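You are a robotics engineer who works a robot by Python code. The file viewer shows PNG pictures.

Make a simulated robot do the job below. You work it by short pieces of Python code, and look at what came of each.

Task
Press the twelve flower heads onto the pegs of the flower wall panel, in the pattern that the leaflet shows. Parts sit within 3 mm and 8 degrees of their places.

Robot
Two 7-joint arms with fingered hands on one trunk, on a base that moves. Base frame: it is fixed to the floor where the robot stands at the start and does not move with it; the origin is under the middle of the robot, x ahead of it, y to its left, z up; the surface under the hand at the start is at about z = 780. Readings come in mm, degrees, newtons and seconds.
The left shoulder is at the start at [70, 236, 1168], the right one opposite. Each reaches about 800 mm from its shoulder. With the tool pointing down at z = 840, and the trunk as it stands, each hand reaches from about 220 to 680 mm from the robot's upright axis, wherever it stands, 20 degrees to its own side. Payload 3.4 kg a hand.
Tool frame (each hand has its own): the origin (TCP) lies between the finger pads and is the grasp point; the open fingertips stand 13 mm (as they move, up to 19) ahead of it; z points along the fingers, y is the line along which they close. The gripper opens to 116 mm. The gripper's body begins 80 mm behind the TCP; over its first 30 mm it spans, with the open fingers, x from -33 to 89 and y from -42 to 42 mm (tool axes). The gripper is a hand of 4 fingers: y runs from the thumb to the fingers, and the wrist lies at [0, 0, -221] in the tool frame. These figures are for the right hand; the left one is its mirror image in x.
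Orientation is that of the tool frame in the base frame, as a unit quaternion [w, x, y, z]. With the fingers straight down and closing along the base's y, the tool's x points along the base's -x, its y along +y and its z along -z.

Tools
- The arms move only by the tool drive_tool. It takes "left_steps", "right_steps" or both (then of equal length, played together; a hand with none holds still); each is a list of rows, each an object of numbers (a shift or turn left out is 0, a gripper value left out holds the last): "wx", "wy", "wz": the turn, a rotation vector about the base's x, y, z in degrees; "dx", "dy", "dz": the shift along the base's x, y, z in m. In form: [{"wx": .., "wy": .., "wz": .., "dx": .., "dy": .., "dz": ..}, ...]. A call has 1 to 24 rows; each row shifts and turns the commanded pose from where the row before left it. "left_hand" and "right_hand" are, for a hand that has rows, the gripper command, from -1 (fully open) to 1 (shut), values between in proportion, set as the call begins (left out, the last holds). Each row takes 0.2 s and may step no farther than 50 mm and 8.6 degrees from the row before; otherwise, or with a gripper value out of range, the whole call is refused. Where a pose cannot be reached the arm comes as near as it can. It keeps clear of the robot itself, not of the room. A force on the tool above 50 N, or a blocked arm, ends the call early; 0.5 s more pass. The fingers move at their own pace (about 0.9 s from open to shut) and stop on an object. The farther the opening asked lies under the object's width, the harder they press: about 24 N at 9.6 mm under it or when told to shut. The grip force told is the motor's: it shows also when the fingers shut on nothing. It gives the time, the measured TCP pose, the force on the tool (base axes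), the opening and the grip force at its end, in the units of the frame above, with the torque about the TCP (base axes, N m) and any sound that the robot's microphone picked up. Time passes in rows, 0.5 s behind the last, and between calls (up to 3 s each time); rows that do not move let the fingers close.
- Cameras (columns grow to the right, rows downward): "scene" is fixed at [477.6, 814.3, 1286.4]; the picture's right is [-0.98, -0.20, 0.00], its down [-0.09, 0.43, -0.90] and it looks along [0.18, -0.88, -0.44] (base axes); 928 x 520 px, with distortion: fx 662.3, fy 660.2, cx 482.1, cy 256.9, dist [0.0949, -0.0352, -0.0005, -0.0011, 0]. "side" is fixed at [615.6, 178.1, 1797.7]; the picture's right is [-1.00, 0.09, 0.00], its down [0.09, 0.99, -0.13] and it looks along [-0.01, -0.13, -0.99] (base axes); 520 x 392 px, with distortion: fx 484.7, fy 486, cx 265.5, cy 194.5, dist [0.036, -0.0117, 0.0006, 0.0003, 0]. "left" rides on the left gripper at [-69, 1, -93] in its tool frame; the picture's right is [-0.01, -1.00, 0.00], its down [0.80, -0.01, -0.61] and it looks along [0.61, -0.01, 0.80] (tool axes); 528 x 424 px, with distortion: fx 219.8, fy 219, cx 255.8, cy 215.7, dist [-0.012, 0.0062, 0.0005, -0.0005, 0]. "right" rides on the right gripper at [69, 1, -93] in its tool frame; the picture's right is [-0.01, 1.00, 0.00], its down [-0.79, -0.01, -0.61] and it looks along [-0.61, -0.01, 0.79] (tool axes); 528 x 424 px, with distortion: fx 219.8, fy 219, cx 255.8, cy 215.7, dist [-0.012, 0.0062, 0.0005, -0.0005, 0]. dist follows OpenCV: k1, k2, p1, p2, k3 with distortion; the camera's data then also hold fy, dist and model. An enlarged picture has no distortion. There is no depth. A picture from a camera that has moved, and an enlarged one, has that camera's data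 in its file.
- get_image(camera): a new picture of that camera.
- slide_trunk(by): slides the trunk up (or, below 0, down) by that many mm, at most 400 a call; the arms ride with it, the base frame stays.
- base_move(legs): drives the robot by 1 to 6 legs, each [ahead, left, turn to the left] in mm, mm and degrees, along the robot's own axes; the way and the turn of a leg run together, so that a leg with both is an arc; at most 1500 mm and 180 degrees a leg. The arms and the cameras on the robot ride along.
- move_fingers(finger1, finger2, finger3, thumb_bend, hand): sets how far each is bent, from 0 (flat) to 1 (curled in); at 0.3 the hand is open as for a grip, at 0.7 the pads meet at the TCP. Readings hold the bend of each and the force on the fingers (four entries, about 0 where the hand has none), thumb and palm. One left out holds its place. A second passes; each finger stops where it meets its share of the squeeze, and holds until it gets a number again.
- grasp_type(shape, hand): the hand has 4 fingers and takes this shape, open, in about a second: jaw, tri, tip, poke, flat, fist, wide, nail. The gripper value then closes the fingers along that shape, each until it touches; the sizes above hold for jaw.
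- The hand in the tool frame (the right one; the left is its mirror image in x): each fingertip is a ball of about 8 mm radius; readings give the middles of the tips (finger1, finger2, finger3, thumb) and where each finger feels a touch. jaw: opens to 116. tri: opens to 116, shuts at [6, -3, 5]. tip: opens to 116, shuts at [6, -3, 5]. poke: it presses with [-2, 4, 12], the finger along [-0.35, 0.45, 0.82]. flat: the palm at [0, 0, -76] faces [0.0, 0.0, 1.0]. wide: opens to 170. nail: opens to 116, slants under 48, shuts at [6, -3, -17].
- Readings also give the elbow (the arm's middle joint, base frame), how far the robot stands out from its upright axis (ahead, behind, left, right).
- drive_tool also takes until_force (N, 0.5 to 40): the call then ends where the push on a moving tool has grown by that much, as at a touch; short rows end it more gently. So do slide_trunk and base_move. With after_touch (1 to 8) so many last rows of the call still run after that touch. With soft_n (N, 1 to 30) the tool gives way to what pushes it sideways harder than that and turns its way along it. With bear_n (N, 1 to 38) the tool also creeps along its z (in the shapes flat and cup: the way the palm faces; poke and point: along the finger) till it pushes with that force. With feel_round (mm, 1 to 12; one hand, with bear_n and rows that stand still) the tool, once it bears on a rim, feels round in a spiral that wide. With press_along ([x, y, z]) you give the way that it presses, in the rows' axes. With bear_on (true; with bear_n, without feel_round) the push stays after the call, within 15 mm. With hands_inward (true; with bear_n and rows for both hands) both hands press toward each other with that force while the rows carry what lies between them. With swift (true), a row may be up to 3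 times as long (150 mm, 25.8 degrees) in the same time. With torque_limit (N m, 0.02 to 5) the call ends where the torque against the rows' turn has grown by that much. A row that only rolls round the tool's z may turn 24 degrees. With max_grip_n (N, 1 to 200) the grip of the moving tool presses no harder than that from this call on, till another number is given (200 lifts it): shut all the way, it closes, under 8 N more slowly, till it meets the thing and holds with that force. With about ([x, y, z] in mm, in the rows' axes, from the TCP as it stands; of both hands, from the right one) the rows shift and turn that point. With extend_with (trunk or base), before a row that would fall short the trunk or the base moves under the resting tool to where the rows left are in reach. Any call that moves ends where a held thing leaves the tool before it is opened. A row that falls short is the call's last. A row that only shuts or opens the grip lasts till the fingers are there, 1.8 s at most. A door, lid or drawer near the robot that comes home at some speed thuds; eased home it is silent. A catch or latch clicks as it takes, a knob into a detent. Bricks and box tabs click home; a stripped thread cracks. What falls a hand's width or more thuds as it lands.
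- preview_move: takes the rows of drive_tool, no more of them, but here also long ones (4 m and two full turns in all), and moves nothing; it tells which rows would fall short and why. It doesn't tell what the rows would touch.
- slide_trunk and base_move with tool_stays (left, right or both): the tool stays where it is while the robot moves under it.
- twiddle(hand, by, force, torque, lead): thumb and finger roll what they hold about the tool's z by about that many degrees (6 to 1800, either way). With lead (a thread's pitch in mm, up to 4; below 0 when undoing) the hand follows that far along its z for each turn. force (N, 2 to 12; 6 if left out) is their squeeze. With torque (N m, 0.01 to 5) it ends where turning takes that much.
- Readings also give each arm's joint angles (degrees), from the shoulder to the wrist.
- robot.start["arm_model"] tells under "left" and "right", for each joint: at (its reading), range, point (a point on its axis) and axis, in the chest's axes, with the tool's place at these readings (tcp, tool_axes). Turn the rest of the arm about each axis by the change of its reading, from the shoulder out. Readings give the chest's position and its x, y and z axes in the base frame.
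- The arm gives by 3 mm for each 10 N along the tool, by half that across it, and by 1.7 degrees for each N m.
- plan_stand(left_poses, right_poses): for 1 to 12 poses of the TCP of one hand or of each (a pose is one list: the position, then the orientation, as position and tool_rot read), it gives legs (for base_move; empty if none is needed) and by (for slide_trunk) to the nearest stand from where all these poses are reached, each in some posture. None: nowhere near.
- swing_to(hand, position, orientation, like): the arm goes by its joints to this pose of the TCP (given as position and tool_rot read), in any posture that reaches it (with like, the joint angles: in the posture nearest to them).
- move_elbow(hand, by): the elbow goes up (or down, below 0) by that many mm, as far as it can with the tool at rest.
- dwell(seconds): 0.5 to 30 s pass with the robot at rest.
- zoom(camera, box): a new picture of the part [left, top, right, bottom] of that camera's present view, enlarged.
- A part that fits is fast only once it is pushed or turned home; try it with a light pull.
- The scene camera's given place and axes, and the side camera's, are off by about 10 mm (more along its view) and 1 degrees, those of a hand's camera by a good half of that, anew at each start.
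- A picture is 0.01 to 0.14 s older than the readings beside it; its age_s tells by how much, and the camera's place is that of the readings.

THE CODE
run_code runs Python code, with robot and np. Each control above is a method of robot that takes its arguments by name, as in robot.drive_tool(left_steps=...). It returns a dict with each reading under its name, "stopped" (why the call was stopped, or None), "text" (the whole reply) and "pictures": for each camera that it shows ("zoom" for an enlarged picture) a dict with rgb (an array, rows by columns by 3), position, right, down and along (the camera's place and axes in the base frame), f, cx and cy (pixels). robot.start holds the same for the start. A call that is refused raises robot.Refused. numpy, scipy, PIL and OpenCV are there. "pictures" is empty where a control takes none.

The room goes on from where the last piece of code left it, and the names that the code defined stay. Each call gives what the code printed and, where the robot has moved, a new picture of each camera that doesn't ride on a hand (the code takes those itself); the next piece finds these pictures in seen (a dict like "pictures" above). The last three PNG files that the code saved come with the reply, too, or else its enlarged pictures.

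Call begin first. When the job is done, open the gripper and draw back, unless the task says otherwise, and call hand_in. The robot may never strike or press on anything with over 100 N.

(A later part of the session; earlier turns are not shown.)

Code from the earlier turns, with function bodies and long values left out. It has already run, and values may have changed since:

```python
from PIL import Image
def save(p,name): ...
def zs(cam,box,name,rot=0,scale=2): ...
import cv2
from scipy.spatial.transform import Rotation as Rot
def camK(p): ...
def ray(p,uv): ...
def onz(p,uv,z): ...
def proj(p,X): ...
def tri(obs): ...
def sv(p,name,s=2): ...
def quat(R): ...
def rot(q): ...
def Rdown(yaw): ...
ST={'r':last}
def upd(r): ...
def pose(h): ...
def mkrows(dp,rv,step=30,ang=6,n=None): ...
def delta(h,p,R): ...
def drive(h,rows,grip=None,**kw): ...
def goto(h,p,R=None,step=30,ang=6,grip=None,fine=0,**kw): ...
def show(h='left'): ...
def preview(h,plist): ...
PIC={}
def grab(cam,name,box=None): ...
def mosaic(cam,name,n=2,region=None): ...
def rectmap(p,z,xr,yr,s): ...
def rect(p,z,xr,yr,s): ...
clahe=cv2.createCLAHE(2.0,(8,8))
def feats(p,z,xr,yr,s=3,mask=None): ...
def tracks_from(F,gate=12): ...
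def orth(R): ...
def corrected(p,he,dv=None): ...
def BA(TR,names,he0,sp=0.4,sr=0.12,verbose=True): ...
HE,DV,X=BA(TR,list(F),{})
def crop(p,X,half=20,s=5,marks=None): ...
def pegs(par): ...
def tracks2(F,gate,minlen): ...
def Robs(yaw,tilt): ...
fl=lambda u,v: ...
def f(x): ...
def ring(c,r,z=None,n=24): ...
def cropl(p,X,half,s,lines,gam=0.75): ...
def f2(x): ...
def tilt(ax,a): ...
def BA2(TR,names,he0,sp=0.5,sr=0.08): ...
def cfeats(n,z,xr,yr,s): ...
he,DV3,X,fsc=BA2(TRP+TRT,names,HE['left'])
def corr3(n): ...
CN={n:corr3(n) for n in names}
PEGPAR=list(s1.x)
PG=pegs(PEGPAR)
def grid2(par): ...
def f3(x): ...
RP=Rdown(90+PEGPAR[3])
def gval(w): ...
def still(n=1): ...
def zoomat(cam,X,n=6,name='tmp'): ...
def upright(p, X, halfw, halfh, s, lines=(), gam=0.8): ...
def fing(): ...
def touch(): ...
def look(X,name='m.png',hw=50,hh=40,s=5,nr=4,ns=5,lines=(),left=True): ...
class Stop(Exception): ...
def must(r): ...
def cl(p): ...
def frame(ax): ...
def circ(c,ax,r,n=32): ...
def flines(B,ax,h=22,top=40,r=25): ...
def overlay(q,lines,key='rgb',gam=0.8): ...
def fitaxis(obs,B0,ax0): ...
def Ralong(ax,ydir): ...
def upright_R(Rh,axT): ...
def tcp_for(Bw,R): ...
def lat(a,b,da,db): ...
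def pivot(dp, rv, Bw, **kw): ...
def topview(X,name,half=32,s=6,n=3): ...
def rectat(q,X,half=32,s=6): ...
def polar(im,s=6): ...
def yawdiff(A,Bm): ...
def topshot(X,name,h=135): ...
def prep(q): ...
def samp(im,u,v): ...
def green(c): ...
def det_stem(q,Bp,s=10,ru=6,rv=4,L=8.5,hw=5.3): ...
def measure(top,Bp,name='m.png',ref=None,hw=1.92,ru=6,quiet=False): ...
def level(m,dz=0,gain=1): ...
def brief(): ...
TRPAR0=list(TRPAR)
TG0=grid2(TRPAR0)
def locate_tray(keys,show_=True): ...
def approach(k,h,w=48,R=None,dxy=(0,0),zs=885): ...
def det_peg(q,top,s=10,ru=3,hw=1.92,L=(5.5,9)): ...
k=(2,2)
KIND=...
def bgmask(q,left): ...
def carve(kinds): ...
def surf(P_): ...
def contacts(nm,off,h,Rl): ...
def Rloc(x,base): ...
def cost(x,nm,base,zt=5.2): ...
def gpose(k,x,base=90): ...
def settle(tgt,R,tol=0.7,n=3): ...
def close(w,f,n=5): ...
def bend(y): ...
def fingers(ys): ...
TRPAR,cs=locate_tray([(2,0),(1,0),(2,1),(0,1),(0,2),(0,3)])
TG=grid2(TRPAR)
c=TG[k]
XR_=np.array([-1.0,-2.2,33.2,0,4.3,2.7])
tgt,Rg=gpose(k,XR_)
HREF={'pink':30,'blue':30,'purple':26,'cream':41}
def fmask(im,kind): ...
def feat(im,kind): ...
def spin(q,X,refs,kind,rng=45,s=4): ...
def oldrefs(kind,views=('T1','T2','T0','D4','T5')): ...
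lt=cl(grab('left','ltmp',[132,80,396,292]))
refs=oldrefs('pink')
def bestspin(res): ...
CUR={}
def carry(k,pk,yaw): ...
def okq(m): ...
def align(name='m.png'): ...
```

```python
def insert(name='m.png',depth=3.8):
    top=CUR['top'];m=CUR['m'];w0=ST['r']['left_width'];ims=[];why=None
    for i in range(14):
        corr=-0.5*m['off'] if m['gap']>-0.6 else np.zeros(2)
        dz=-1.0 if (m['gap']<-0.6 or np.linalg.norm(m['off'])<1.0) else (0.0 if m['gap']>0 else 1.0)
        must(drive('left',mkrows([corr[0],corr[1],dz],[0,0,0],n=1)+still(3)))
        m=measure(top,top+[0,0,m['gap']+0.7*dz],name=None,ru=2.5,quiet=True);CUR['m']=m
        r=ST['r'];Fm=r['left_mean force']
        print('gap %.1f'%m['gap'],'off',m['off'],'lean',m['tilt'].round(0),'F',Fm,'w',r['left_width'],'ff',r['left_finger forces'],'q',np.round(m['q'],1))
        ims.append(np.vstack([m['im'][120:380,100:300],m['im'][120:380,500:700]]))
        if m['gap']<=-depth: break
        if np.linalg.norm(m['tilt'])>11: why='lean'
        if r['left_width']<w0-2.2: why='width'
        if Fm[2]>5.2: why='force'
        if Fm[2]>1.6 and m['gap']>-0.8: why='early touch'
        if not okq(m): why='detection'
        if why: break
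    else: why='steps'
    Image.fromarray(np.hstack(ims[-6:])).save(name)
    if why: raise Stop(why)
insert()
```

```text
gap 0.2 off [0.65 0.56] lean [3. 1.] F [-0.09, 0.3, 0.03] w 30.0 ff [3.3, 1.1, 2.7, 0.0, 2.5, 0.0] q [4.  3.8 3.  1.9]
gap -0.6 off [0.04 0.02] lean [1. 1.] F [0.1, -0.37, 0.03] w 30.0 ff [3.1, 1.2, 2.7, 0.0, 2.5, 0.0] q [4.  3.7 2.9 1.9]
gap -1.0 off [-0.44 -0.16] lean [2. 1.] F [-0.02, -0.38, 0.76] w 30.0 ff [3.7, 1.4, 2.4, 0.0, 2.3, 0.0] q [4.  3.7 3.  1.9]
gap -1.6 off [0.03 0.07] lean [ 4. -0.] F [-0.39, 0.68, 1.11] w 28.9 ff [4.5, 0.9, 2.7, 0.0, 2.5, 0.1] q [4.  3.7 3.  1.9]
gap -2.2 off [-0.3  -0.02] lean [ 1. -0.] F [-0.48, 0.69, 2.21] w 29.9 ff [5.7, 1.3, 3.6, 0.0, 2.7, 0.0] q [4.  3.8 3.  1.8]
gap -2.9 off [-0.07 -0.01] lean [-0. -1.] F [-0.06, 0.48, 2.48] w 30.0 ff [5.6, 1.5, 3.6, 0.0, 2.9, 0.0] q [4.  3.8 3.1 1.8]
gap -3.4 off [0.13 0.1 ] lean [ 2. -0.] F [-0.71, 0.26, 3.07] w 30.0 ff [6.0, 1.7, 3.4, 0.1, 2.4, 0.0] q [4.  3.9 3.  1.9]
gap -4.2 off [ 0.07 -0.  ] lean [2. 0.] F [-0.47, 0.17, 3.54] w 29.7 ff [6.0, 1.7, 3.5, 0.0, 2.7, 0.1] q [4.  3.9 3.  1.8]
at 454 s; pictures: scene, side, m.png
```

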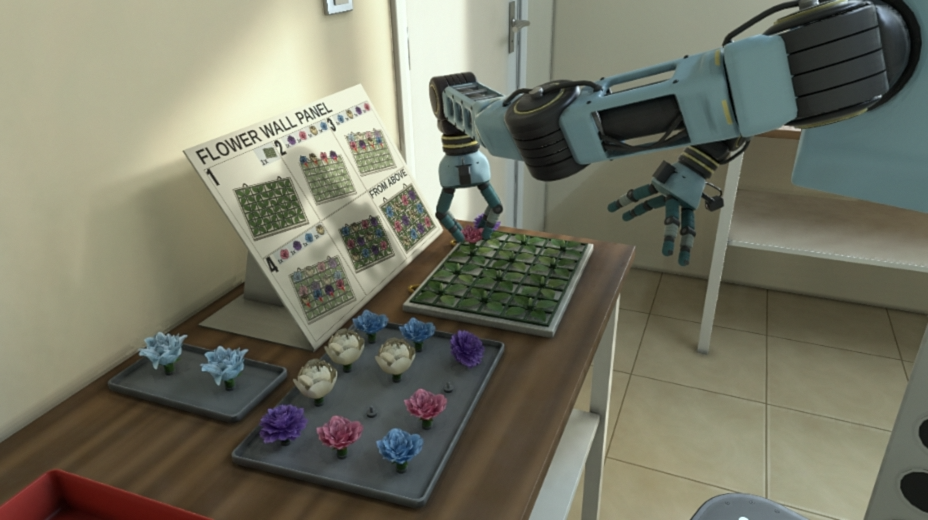

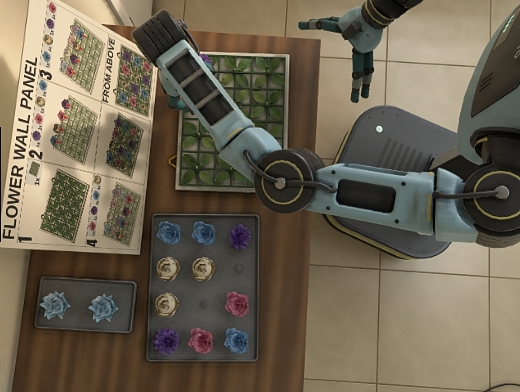

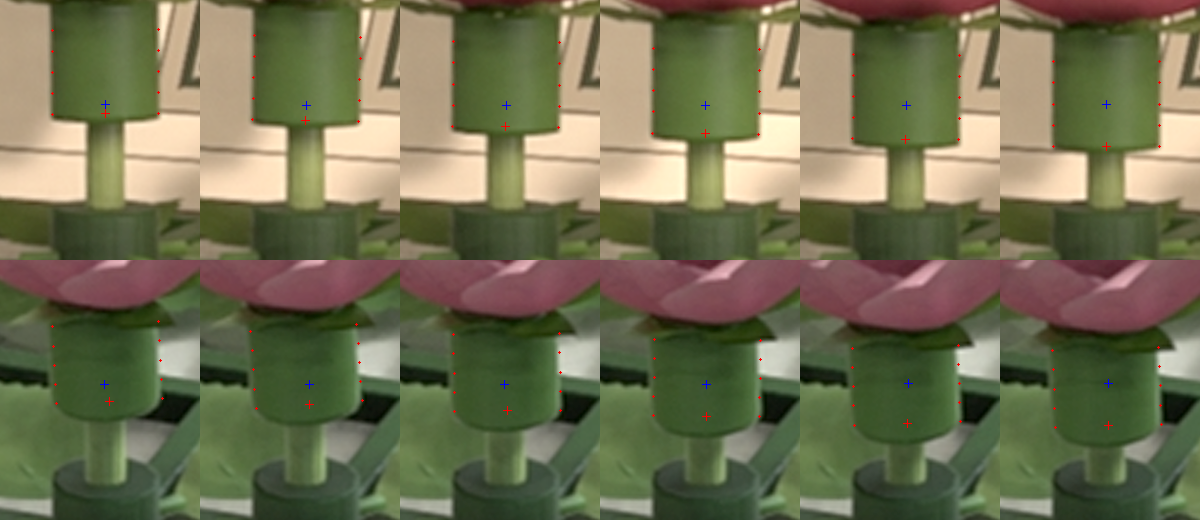

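```python
def heard(r): return [l for l in r['text'].split('\n') if l.startswith('heard')]
def release(w=44):
    P=PG[CUR['pk']]
    must(drive('left',mkrows([0,0,1.2],[0,0,0],n=1)+still(1)))
    drive('left',still(3),grip=gval(w))
    if ST['r']['left_width']<w-2: must(drive('left',still(3),grip=gval(w)))
    must(drive('left',mkrows([0,0,24],[0,0,0],step=4),until_force=2.5))
    must(goto('left',(P[0],P[1],897),RP,step=10))
def checkspin(kind,pk,dz=6):
    P=PG[pk];X=np.array([P[0],P[1],801.8+dz+HREF[kind]])
    q=zoomat('left',X,3,'tmp');q['f']=q['f']*(1+fsc/100)
    y,sc=bestspin(spin(q,X,oldrefs(kind),kind));print('spin error %.1f'%(y-PEGPAR[3]),sc);return y-PEGPAR[3]
HTOP={'purple':41,'pink':35,'blue':35,'cream':50}
def press(kind,name='m.png'):
    P=PG[CUR['pk']]
    upd(robot.grasp_type(shape='poke',hand='left'))
    z=807.8+HTOP[kind]+16+4
    must(goto('left',(P[0]-2,P[1],z),RP,step=6,fine=2))
    r=drive('left',mkrows([0,0,-10],[0,0,0],step=1),until_force=1.5);brief();print(ST['r'].get('left_touch'))
    snap=False
    for i in range(12):
        r=must(drive('left',mkrows([0,0,-1.8],[0,0,0],n=2)+still(2)));Fm=r['left_mean force']
        print('z %.1f'%r['left_position'][2],Fm,heard(r),end=' | ')
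        if heard(r): snap=True
        if (snap and Fm[2]>9.5) or Fm[2]>15 or np.hypot(*Fm[:2])>4.5: break
    print()
    must(drive('left',mkrows([0,0,12],[0,0,0],step=3)));must(goto('left',(P[0],P[1],900),RP))
    a,b,im=look(np.array([P[0],P[1],820]),name,hw=35,hh=32,s=6,nr=5,ns=6,left=False)
    if not snap: raise Stop('no snap')
    upd(robot.grasp_type(shape='jaw',hand='left'));DONE[CUR['pk']]=kind
DONE={(0,3):'purple'}
release()
e=checkspin('pink',(0,2))
if abs(e)<5: press('pink')
```

```text
spin error -2.6 0.7
STOPPED stopped in row 6 (left hand): the force on the tool changed by as much as was asked; the commanded pose now lies on the row's line, as far along as the tool got
z 859.9 F [0.2, 0.1, 0.1] w 0.0 g 0.1 ff [0.0, 0.1, 0.0, 0.0, 0.1, 0.0] tz [] tipz [-20.8, -21.5, -20.9, 5.5]
None
z 858.8 [0.19, 0.21, 3.58] [] | z 858.3 [0.11, 0.5, 6.39] [] | z 856.8 [0.07, 0.37, 6.68] [] | z 856.1 [0.3, 0.36, 5.95] [] | z 855.4 [0.66, 1.17, 7.4] ['heard: snap'] | z 852.9 [1.55, 0.71, 11.02] [] |
at 475 s; pictures: scene, side, m.png
```

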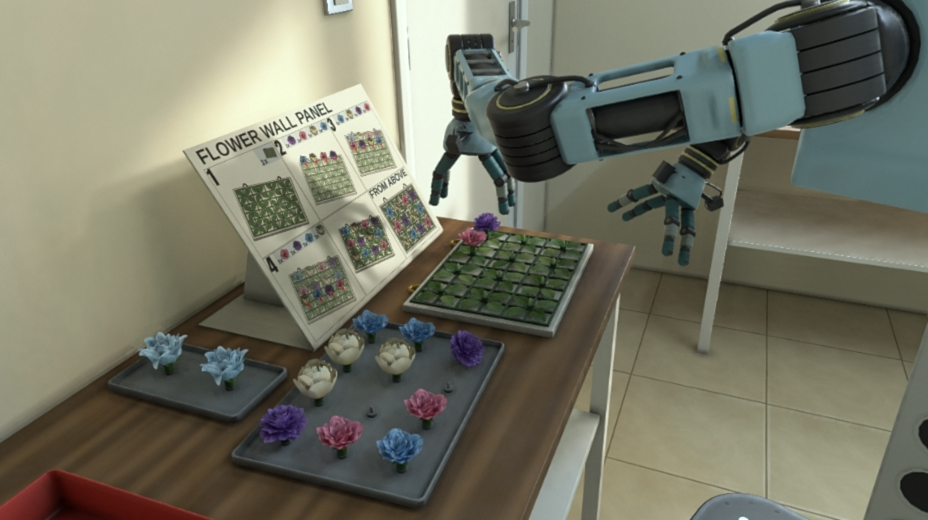

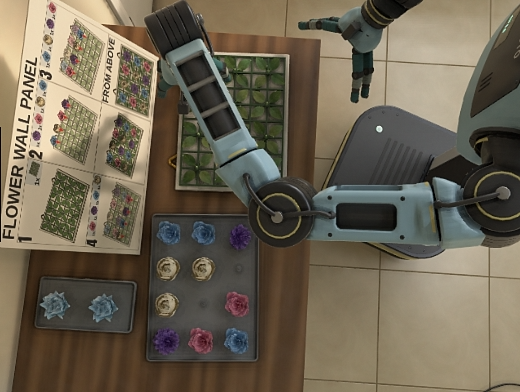

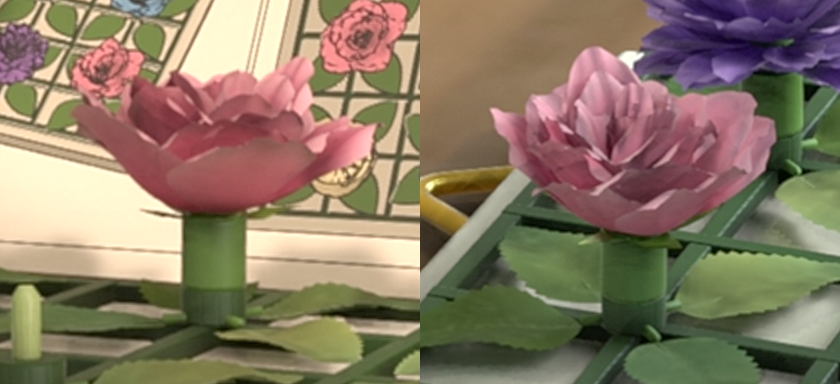

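```python
GR={'cream':(np.array([0.2,0.1,41.,0,0,0]),27,4),'purple':(np.array([0,0,30.,0,0,0]),30,4),'pink':(np.array([-1.0,-2.2,33.2,0,4.3,2.7]),24,5)}
GR['blue']=GR['pink']
def togrip(k,x=None,w=46):
    kind=KIND[k];x=GR[kind][0] if x is None else x
    tgt,Rg=gpose(k,x);p0,_=pose('left')
    must(goto('left',(tgt[0],tgt[1],895),Rg,grip=gval(w),ang=8,step=35))
    must(goto('left',(tgt[0],tgt[1],862),Rg,step=12,fine=1))
    must(goto('left',tgt+[0,0,4],Rg,step=5,until_force=2.5))
    settle(tgt,Rg,n=4)
def grip(k,name='m.png',w=None,f=None):
    kind=KIND[k];c=TG[k];w=GR[kind][1] if w is None else w;f=GR[kind][2] if f is None else f
    close(w,2);brief();close(w,f,4);brief();print(ST['r']['left_fingertips'])
    a,b,im=look(c+[0,0,26],name,hw=45,hh=32,s=5.5,nr=5,ns=5)
    y,sc=bestspin(spin(cl(PIC['ltmp']),c+[0,0,HREF[kind]+1],oldrefs(kind),kind));print('yaw',y,'vs tray',y-TRPAR[3],sc);return y
k=(1,2);togrip(k);yaw=grip(k)
```

```text
err [ 0.18 -0.14 -0.01]
z 828.0 F [0.14, 0.27, -0.01] w 31.9 g 2.1 ff [0.5, 1.4, 0.3, 0.0, 1.7, 0.0] tz [4.0, 1.7, 2.6, 4.0] tipz [4.3, 4.6, 4.0, 4.2]
z 828.0 F [-0.04, -0.24, 0.19] w 31.0 g 4.2 ff [1.8, 2.6, 1.6, 0.0, 3.0, 0.1] tz [4.0, 2.2, 3.9, 4.4] tipz [4.1, 3.9, 3.7, 4.2]
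[[-18.5, 21.3, 4.1], [19.3, 23.0, 3.9], [18.8, -18.3, 3.7], [-18.9, -23.1, 4.2]]
yaw 12.194002204663601 vs tray 18.416708998100724 0.22
at 487 s; pictures: scene, side, m.png
```

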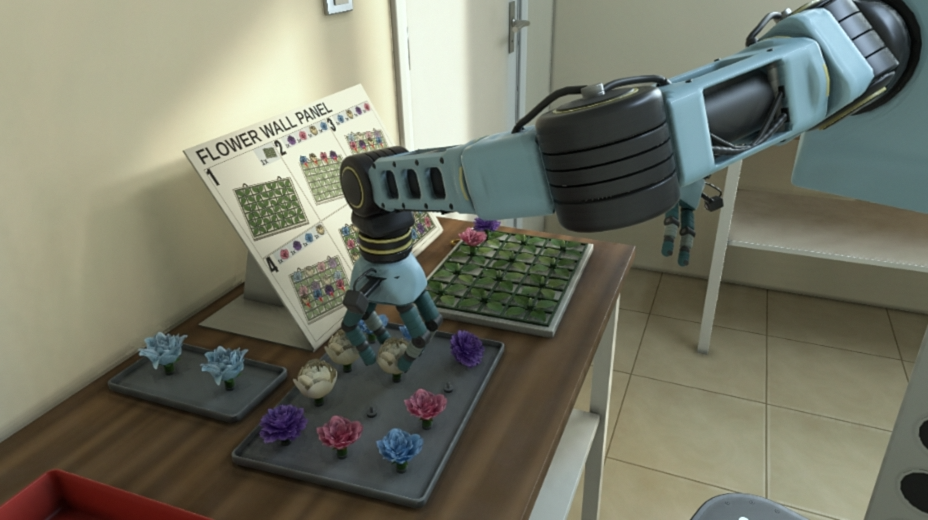

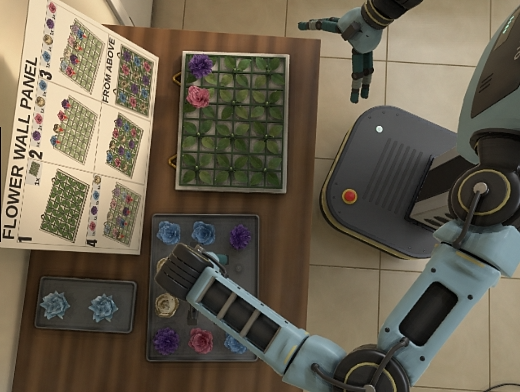

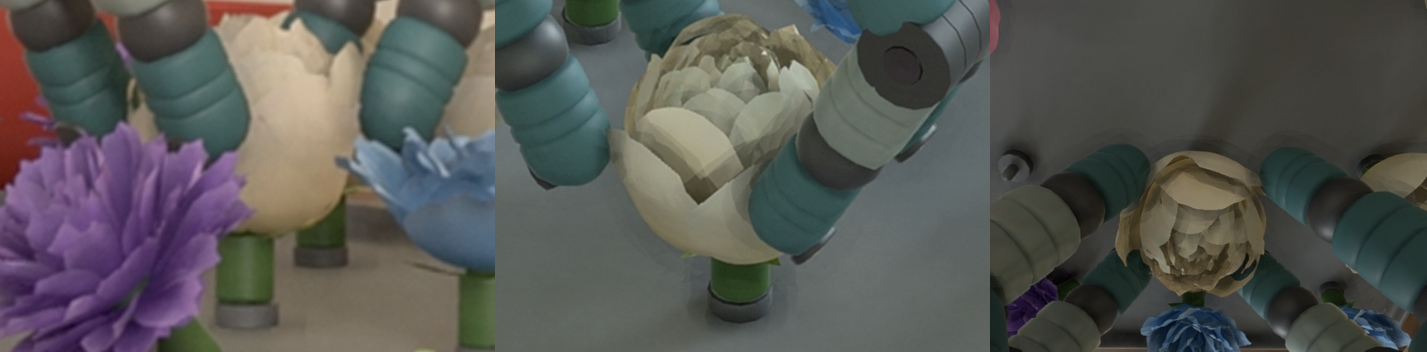

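```python
_f=fmask
def fmask(im,kind):
    if kind!='cream': return _f(im,kind)
    im=im.astype(np.float32);R_,G_,B_=im[...,0],im[...,1],im[...,2]
    return np.clip((R_-B_-8)/6,0,1)
c=TG[k]
print(spin(cl(PIC['ltmp']),c+[0,0,42],oldrefs('cream'),'cream'))
refs=oldrefs('cream')
Image.fromarray(np.hstack([rectat(cl(PIC['ltmp']),c+[0,0,42],32,4)]+[rectat(q,X,32,4) for q,X,_ in refs[:5]])).save('m1.png')
GR['cream']=(np.array([0.2,0.1,42.5,0,0,0]),25,5.5)
must(drive('left',still(3),grip=gval(42)))
tgt,Rg=gpose(k,GR['cream'][0]);settle(tgt,Rg,n=4);yaw=grip(k)
```

```text
[(np.float64(3.1940022046636), 0.13), (np.float64(8.194002204663601), 0.14), (np.float64(36.1940022046636), 0.2), (np.float64(12.194002204663601), 0.18), (np.float64(37.1940022046636), 0.14), (np.float64(34.1940022046636), 0.19), (np.float64(-1.8059977953364), 0.22), (np.float64(13.194002204663601), 0.18)]
err [ 1.58 -0.14  0.59]
z 830.3 F [0.33, 0.02, 0.31] w 30.4 g 2.2 ff [0.8, 2.0, 0.4, 0.0, 2.7, 0.0] tz [3.9, 3.7, None, 5.9] tipz [3.6, 4.1, 2.9, 5.7]
z 830.1 F [0.31, 0.34, 0.06] w 31.0 g 5.8 ff [3.3, 4.2, 2.2, 0.0, 5.3, 0.0] tz [3.8, 2.7, 3.4, 4.8] tipz [3.6, 5.3, 4.3, 4.2]
[[-18.5, 20.8, 3.6], [19.4, 22.1, 5.3], [18.4, -19.0, 4.3], [-19.4, -24.5, 4.2]]
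yaw -3.8059977953364 vs tray 2.416708998100721 0.25
at 494 s; pictures: scene, side, m1.png, m.png
```

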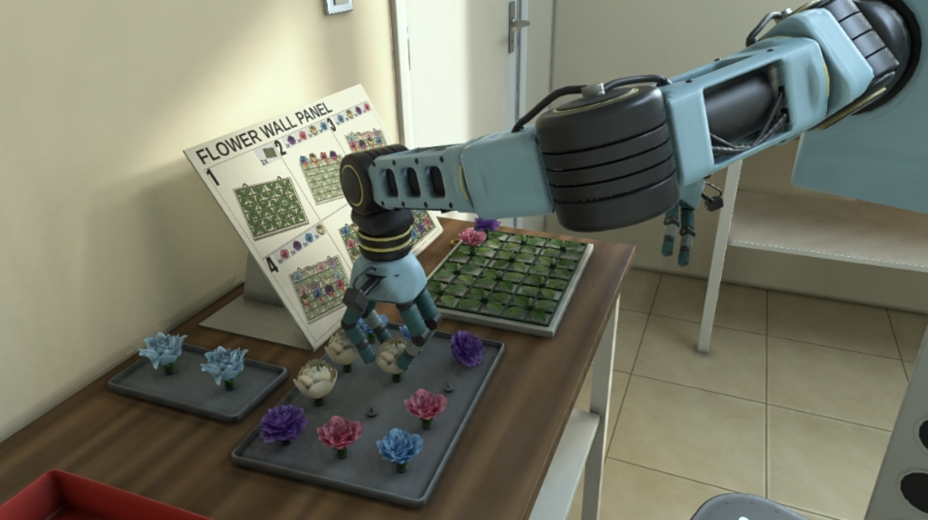

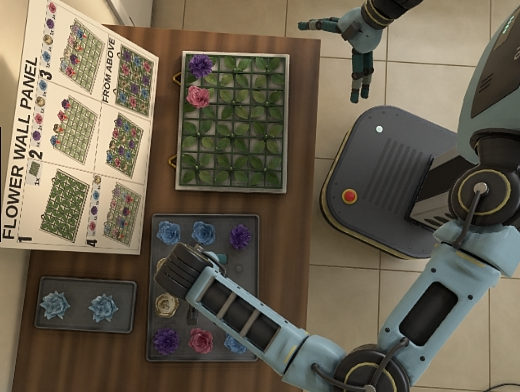

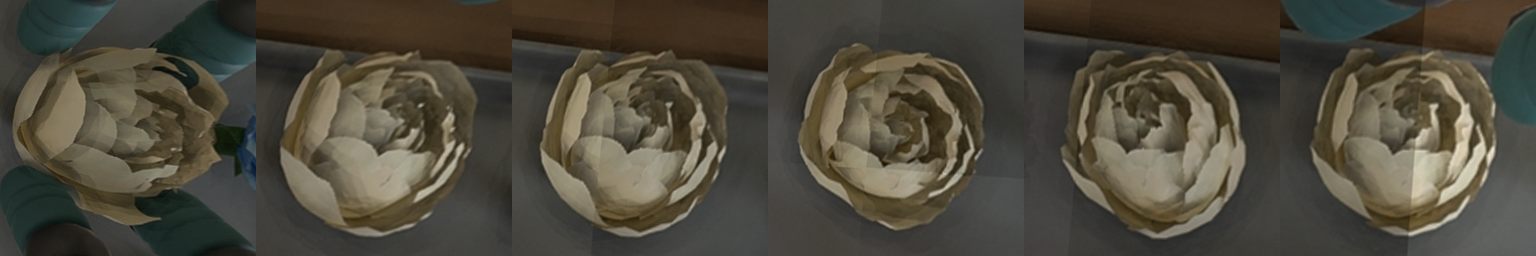

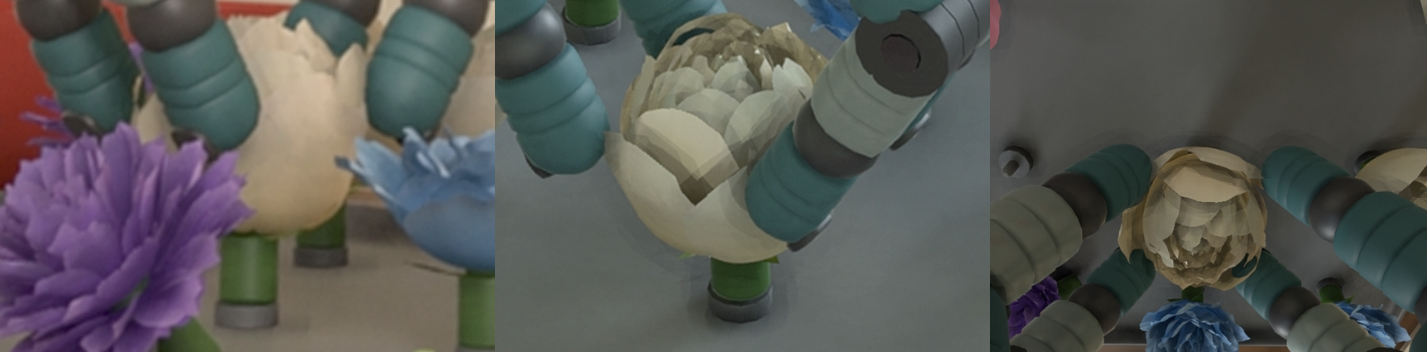

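```python
X=c+[0,0,35]
q0=upright(corrected(PIC['S2'],HE['scene']),X,30,30,8);qn=upright(zoomat('scene',X,6),X,30,30,8)
def flowspin(q0,qn,X,kind):
    g0,g1=[clahe.apply(cv2.cvtColor(q['rgb'],cv2.COLOR_RGB2GRAY)) for q in(q0,qn)]
    mk=cv2.erode((fmask(q0['rgb'],kind)>0.5).astype(np.uint8),np.ones((3,3)))
    p=cv2.goodFeaturesToTrack(g0,300,0.01,6,mask=mk);p1,st,er=cv2.calcOpticalFlowPyrLK(g0,g1,p,None,winSize=(25,25),maxLevel=3)
    pb,_,_=cv2.calcOpticalFlowPyrLK(g1,g0,p1,None,winSize=(25,25),maxLevel=3);ok=(st[:,0]>0)&(np.linalg.norm(pb-p,axis=2)[:,0]<1)
    v=qn['view'].copy()
    for u,w in zip(p[ok,0],p1[ok,0]): cv2.arrowedLine(v,tuple(int(x) for x in u),tuple(int(x) for x in w),(255,0,0),1)
    return v
Image.fromarray(np.hstack([q0['view'],flowspin(q0,qn,X,'cream')])).save('m.png')
```

```text
at 494 s; pictures: m.png
```

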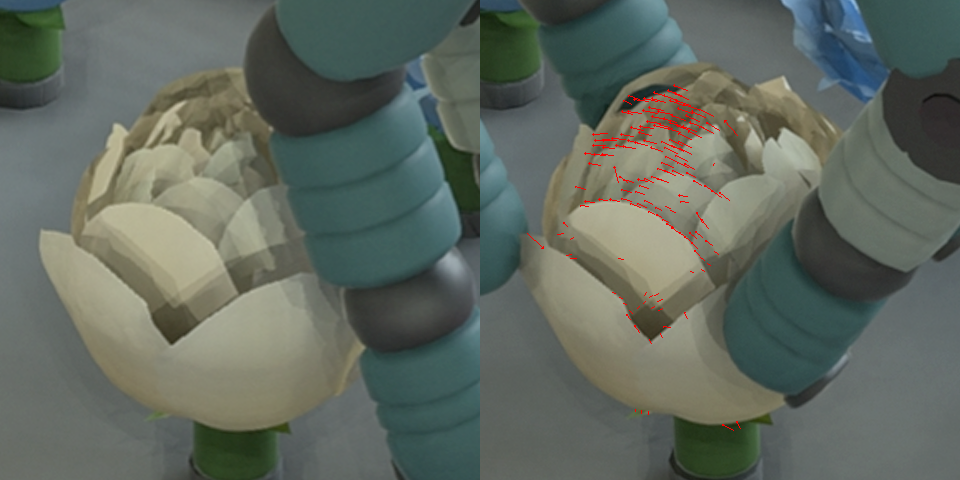

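```python
carry(k,(0,1),yaw)
m=align('m1.png')
insert('m2.png')
```

```text
z 844.4 F [1.2, 1.1, -0.6] w 31.0 g 5.8 ff [3.1, 4.1, 2.2, 0.0, 5.3, 0.0] tz [3.5, 3.0, 2.9, 4.1] tipz [3.6, 5.3, 4.3, 4.2]
z 863.5 F [0.4, 0.8, -0.1] w 30.7 g 5.4 ff [4.1, 4.8, 2.4, 0.0, 5.9, 0.0] tz [3.7, 3.0, 3.1, 4.6] tipz [3.9, 4.9, 4.3, 4.2]
off [-0.29  0.14] lean [ 2.33 -0.85] gap 10.5 q [4.04 3.95 2.36 1.88] tcp [715.3 -96.8 863.5] F [0.4, 0.8, -0.1] w 30.7
off [0.05 1.37] lean [-4.41 -1.3 ] gap 6.2 q [3.96 3.83 2.4  1.87] tcp [713.2 -94.7 859. ] F [-0.8, 0.2, 0.2] w 30.7
off [-0.79 -0.34] lean [0.33 0.77] gap 4.1 q [4.09 3.8  2.45 1.87] tcp [711.7 -96.1 858.2] F [-0.2, -0.6, 0.2] w 30.7
off [-1.41 -0.51] lean [2.23 1.59] gap 1.8 q [4.05 3.88 2.4  1.87] tcp [711.8 -96.9 854.9] F [-0.4, -0.2, 0.3] w 30.7
off [ 0.33 -0.32] lean [2.56 2.36] gap 3.2 q [4.05 3.8  2.45 1.86] tcp [714.  -95.8 856.3] F [0.9, 0.5, 0.2] w 30.7
off [-0.17  0.45] lean [2.08 2.15] gap 1.0 q [3.81 3.86 2.38 1.86] tcp [714.  -95.4 854.1] F [0.5, -0.2, 0.0] w 30.7
gap -0.3 off [-0.53 -0.13] lean [3. 4.] F [0.2, -0.58, 0.32] w 30.0 ff [3.7, 4.7, 3.0, 0.0, 6.2, 0.1] q [3.8 3.7 2.4 1.8]
gap -0.9 off [-0.55 -0.09] lean [3. 4.] F [0.82, -0.64, 0.38] w 30.1 ff [3.9, 4.6, 3.0, 0.1, 6.1, 0.0] q [3.7 3.7 2.4 1.8]
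gap -1.6 off [0.05 0.06] lean [2. 4.] F [0.75, -0.46, 1.32] w 29.8 ff [3.8, 4.6, 2.9, 0.1, 6.2, 0.0] q [3.8 3.7 2.5 1.7]
gap -1.9 off [-0.04  0.08] lean [4. 4.] F [0.39, -0.53, 1.64] w 29.8 ff [4.3, 4.5, 2.9, 0.0, 5.6, 0.0] q [3.8 3.7 2.5 1.8]
gap -2.7 off [0.14 0.16] lean [0. 2.] F [0.19, -0.31, 2.19] w 30.5 ff [4.5, 5.0, 2.4, 0.1, 6.9, 0.1] q [3.8 3.8 2.5 1.8]
gap -3.0 off [0.05 0.17] lean [2. 3.] F [-0.38, -0.51, 3.02] w 31.0 ff [4.5, 4.8, 2.2, 0.0, 6.2, 0.0] q [3.7 3.7 2.5 1.8]
gap -3.9 off [0.06 0.12] lean [2. 4.] F [-0.6, -0.59, 3.05] w 30.4 ff [4.4, 5.0, 2.4, 0.1, 6.2, 0.0] q [3.7 3.5 2.5 1.7]
at 522 s; pictures: scene, side, m1.png, m2.png
```

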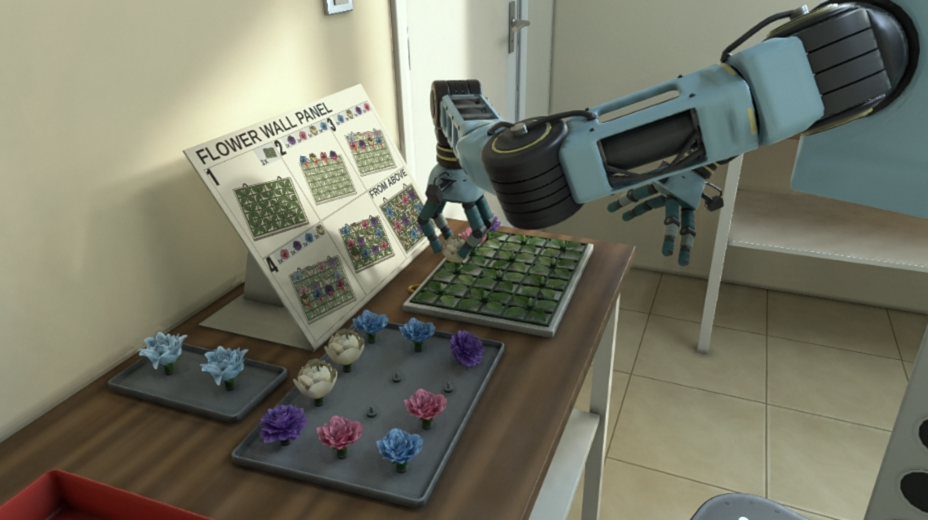

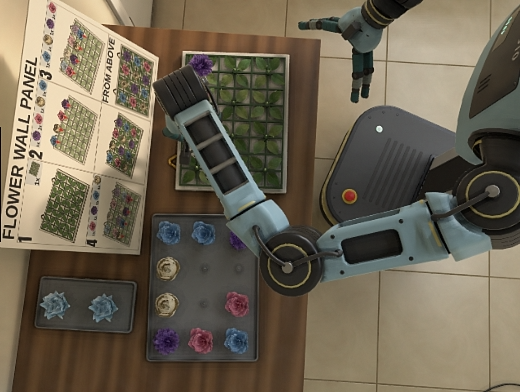

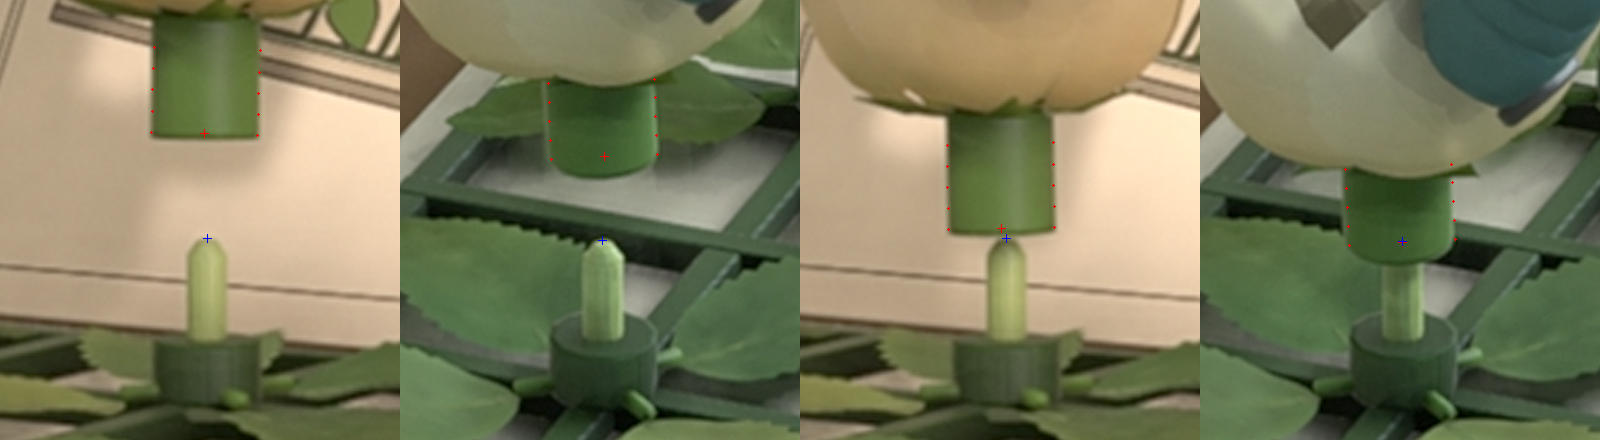

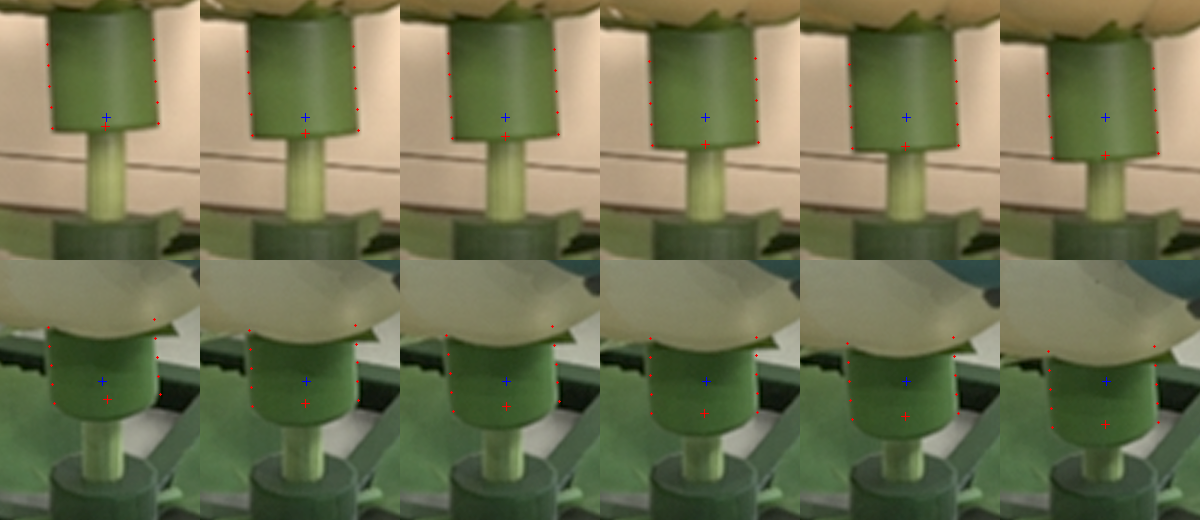

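```python
HTOP.update(cream=53,pink=37,blue=37)
release()
e=checkspin('cream',(0,1))
def elbow_up():
    z=ST['r']['left_elbow'][2]
    if z<1125: upd(robot.move_elbow(hand='left',by=float(1160-z)));print('elbow',ST['r']['left_elbow'])
elbow_up()
press('cream')
```

```text
spin error 1.4 0.48
elbow [572.8, 174.7, 1161.4]
STOPPED stopped in row 8 (left hand): the force on the tool changed by as much as was asked; the commanded pose now lies on the row's line, as far along as the tool got
z 876.0 F [-0.3, 0.3, 0.9] w 0.0 g 0.0 ff [0.0, 0.0, 0.1, 0.0, 0.8, 0.0] tz [None, None, None, 16.6] tipz [-21.6, -21.4, -21.6, 5.7]
[None, None, None, [-1.6, -0.9, 16.6]]
z 874.3 [0.11, 0.16, 4.05] [] | z 874.8 [-0.62, -0.12, 6.6] [] | z 872.6 [-0.48, -0.31, 6.85] [] | z 871.1 [-0.32, -0.38, 7.05] ['heard: snap'] | z 868.8 [-0.54, -0.37, 6.65] [] | z 869.5 [-0.79, -0.24, 11.26] [] |
at 545 s; pictures: scene, side, m.png
```

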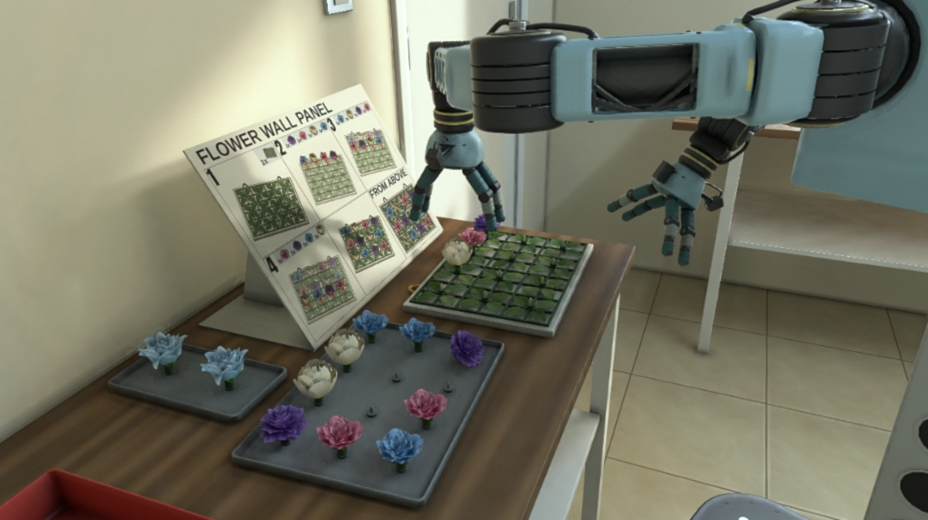

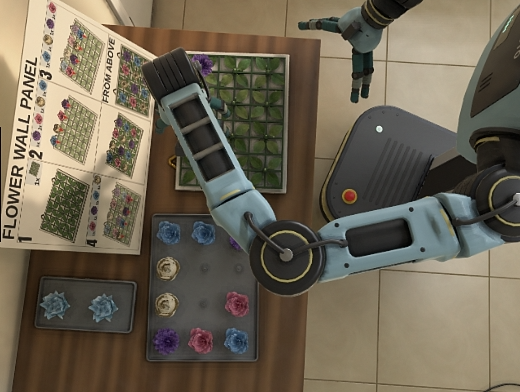

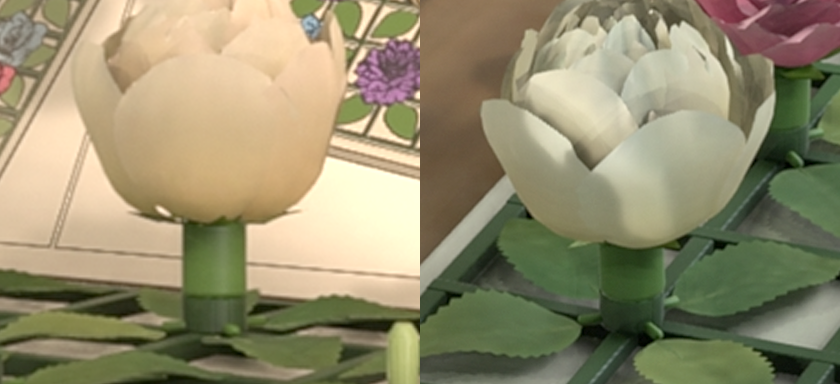

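```python
GR['pink']=GR['blue']=(np.array([-1.0,-2.2,33.2,8,4.3,2.7]),24,5)
k=(1,3);togrip(k);yaw=grip(k)
```

```text
err [-0.37 -0.03  0.69]
z 821.0 F [0.44, 0.06, 0.13] w 32.0 g 2.0 ff [1.9, 0.5, 1.5, 0.0, 1.3, 0.1] tz [5.1, 6.1, 2.8, 4.7] tipz [4.6, 4.3, 5.3, 3.8]
z 821.0 F [0.07, 0.37, -0.03] w 30.1 g 3.7 ff [3.7, 1.1, 2.4, 0.1, 2.1, 0.1] tz [4.8, 6.4, 3.0, 5.1] tipz [5.1, 3.6, 3.9, 3.8]
[[-19.1, 24.5, 5.1], [19.2, 19.7, 3.6], [18.9, -22.7, 3.9], [-18.6, -22.2, 3.8]]
yaw -15.805997795336399 vs tray -9.583291001899278 0.76
at 557 s; pictures: scene, side, m.png
```

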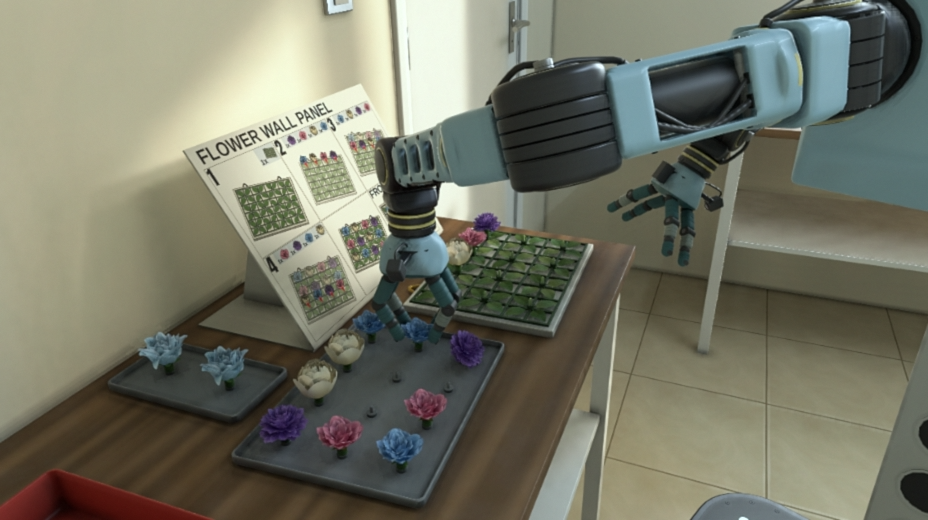

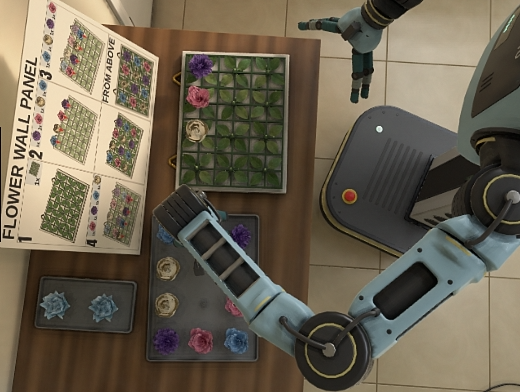

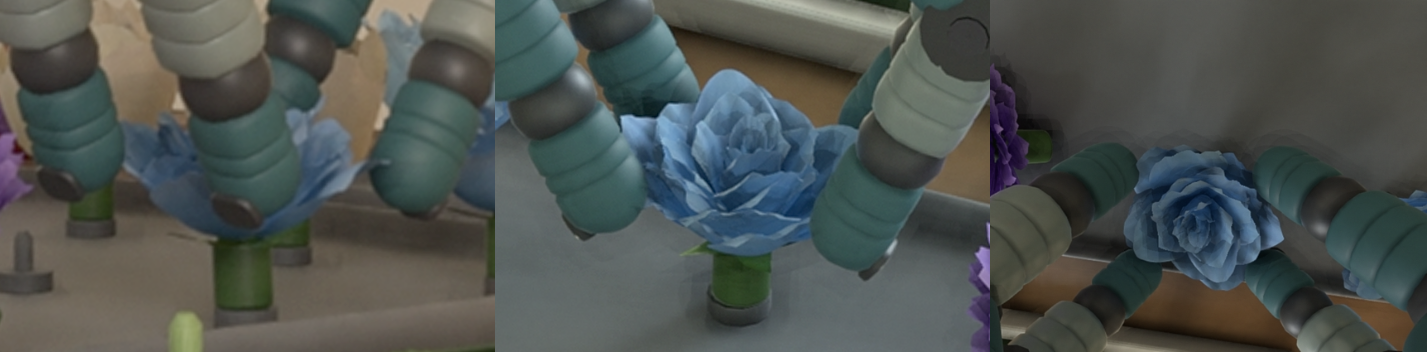

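```python
carry(k,(0,0),yaw)
m=align('m1.png')
insert('m2.png')
```

```text
z 832.8 F [0.2, 0.0, -0.8] w 30.1 g 4.0 ff [3.8, 1.1, 2.4, 0.0, 2.1, 0.0] tz [5.3, 5.7, 2.9, 5.1] tipz [5.1, 3.6, 3.9, 3.8]
z 855.4 F [0.0, 0.5, 0.0] w 29.7 g 3.3 ff [3.9, 0.8, 2.6, 0.1, 1.7, 0.0] tz [5.6, 6.6, 3.4, 6.1] tipz [4.4, 3.6, 3.9, 5.7]
off [-0.53  1.01] lean [-3.73 -1.58] gap 11.5 q [3.83 3.53 2.02 2.04] tcp [721.3 -28.1 855.4] F [0.0, 0.5, 0.0] w 29.7
off [ 0.21 -0.13] lean [0.28 0.84] gap 8.5 q [3.6  3.47 1.88 2.07] tcp [723.  -28.4 851.8] F [-0.3, -0.6, -0.1] w 29.6
off [ 0.99 -1.23] lean [-0.81  2.84] gap 6.2 q [3.77 3.54 2.   2.09] tcp [724.7 -29.3 850.4] F [0.5, 0.2, -0.1] w 29.6
off [-0.69  0.28] lean [-0.49  1.7 ] gap 4.7 q [3.75 3.54 2.07 2.07] tcp [723.4 -28.5 847.2] F [0.0, 0.3, -0.8] w 29.6
off [ 0.35 -0.18] lean [3.64 5.53] gap 2.3 q [3.73 3.32 2.04 2.06] tcp [724.2 -28.5 846.2] F [-0.5, 0.1, 1.1] w 29.6
gap 1.3 off [-0.24 -0.51] lean [-1.  2.] F [0.03, -0.1, -0.08] w 29.6 ff [3.8, 1.0, 2.6, 0.0, 1.8, 0.0] q [3.8 3.5 2.1 2.1]
gap 1.3 off [-0.38 -0.59] lean [2. 4.] F [-0.29, 0.16, -0.41] w 29.6 ff [3.9, 1.0, 2.7, 0.1, 1.8, 0.0] q [3.8 3.5 2.1 2.1]
gap -0.3 off [-0.55 -0.29] lean [2. 5.] F [0.12, -0.03, 0.23] w 29.6 ff [3.9, 1.0, 2.7, 0.0, 1.7, 0.0] q [3.8 3.4 2.1 2.1]
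gap -1.6 off [-0.42 -0.17] lean [2. 2.] F [-0.96, 0.07, 1.4] w 29.3 ff [4.4, 1.2, 2.4, 0.1, 1.6, 0.1] q [3.7 3.4 2.1 2.1]
gap -1.8 off [0.3  0.23] lean [2. 3.] F [-1.19, 0.28, 1.67] w 29.3 ff [4.4, 1.0, 2.5, 0.0, 1.9, 0.0] q [3.7 3.4 2.2 2.1]
gap -2.7 off [0.21 0.26] lean [3. 2.] F [-0.47, 0.95, 2.72] w 29.6 ff [5.8, 1.7, 3.6, 0.0, 3.2, 0.1] q [3.4 3.4 2.  1.9]
gap -2.7 off [0.21 0.26] lean [3. 2.] F [-0.79, 1.38, 2.87] w 29.6 ff [5.8, 1.9, 3.6, 0.0, 3.2, 0.1] q [3.6 3.4 2.1 1.9]
gap -3.8 off [0.5  0.41] lean [3. 4.] F [-0.33, 0.19, 2.97] w 29.6 ff [5.5, 2.1, 3.4, 0.0, 3.0, 0.1] q [3.6 3.4 2.3 1.9]
gap -3.9 off [-0.04  0.14] lean [3. 4.] F [-0.85, -0.06, 3.54] w 29.5 ff [5.8, 2.7, 3.3, 0.1, 2.6, 0.1] q [3.5 3.3 2.4 1.8]
at 577 s; pictures: scene, side, m1.png, m2.png
```

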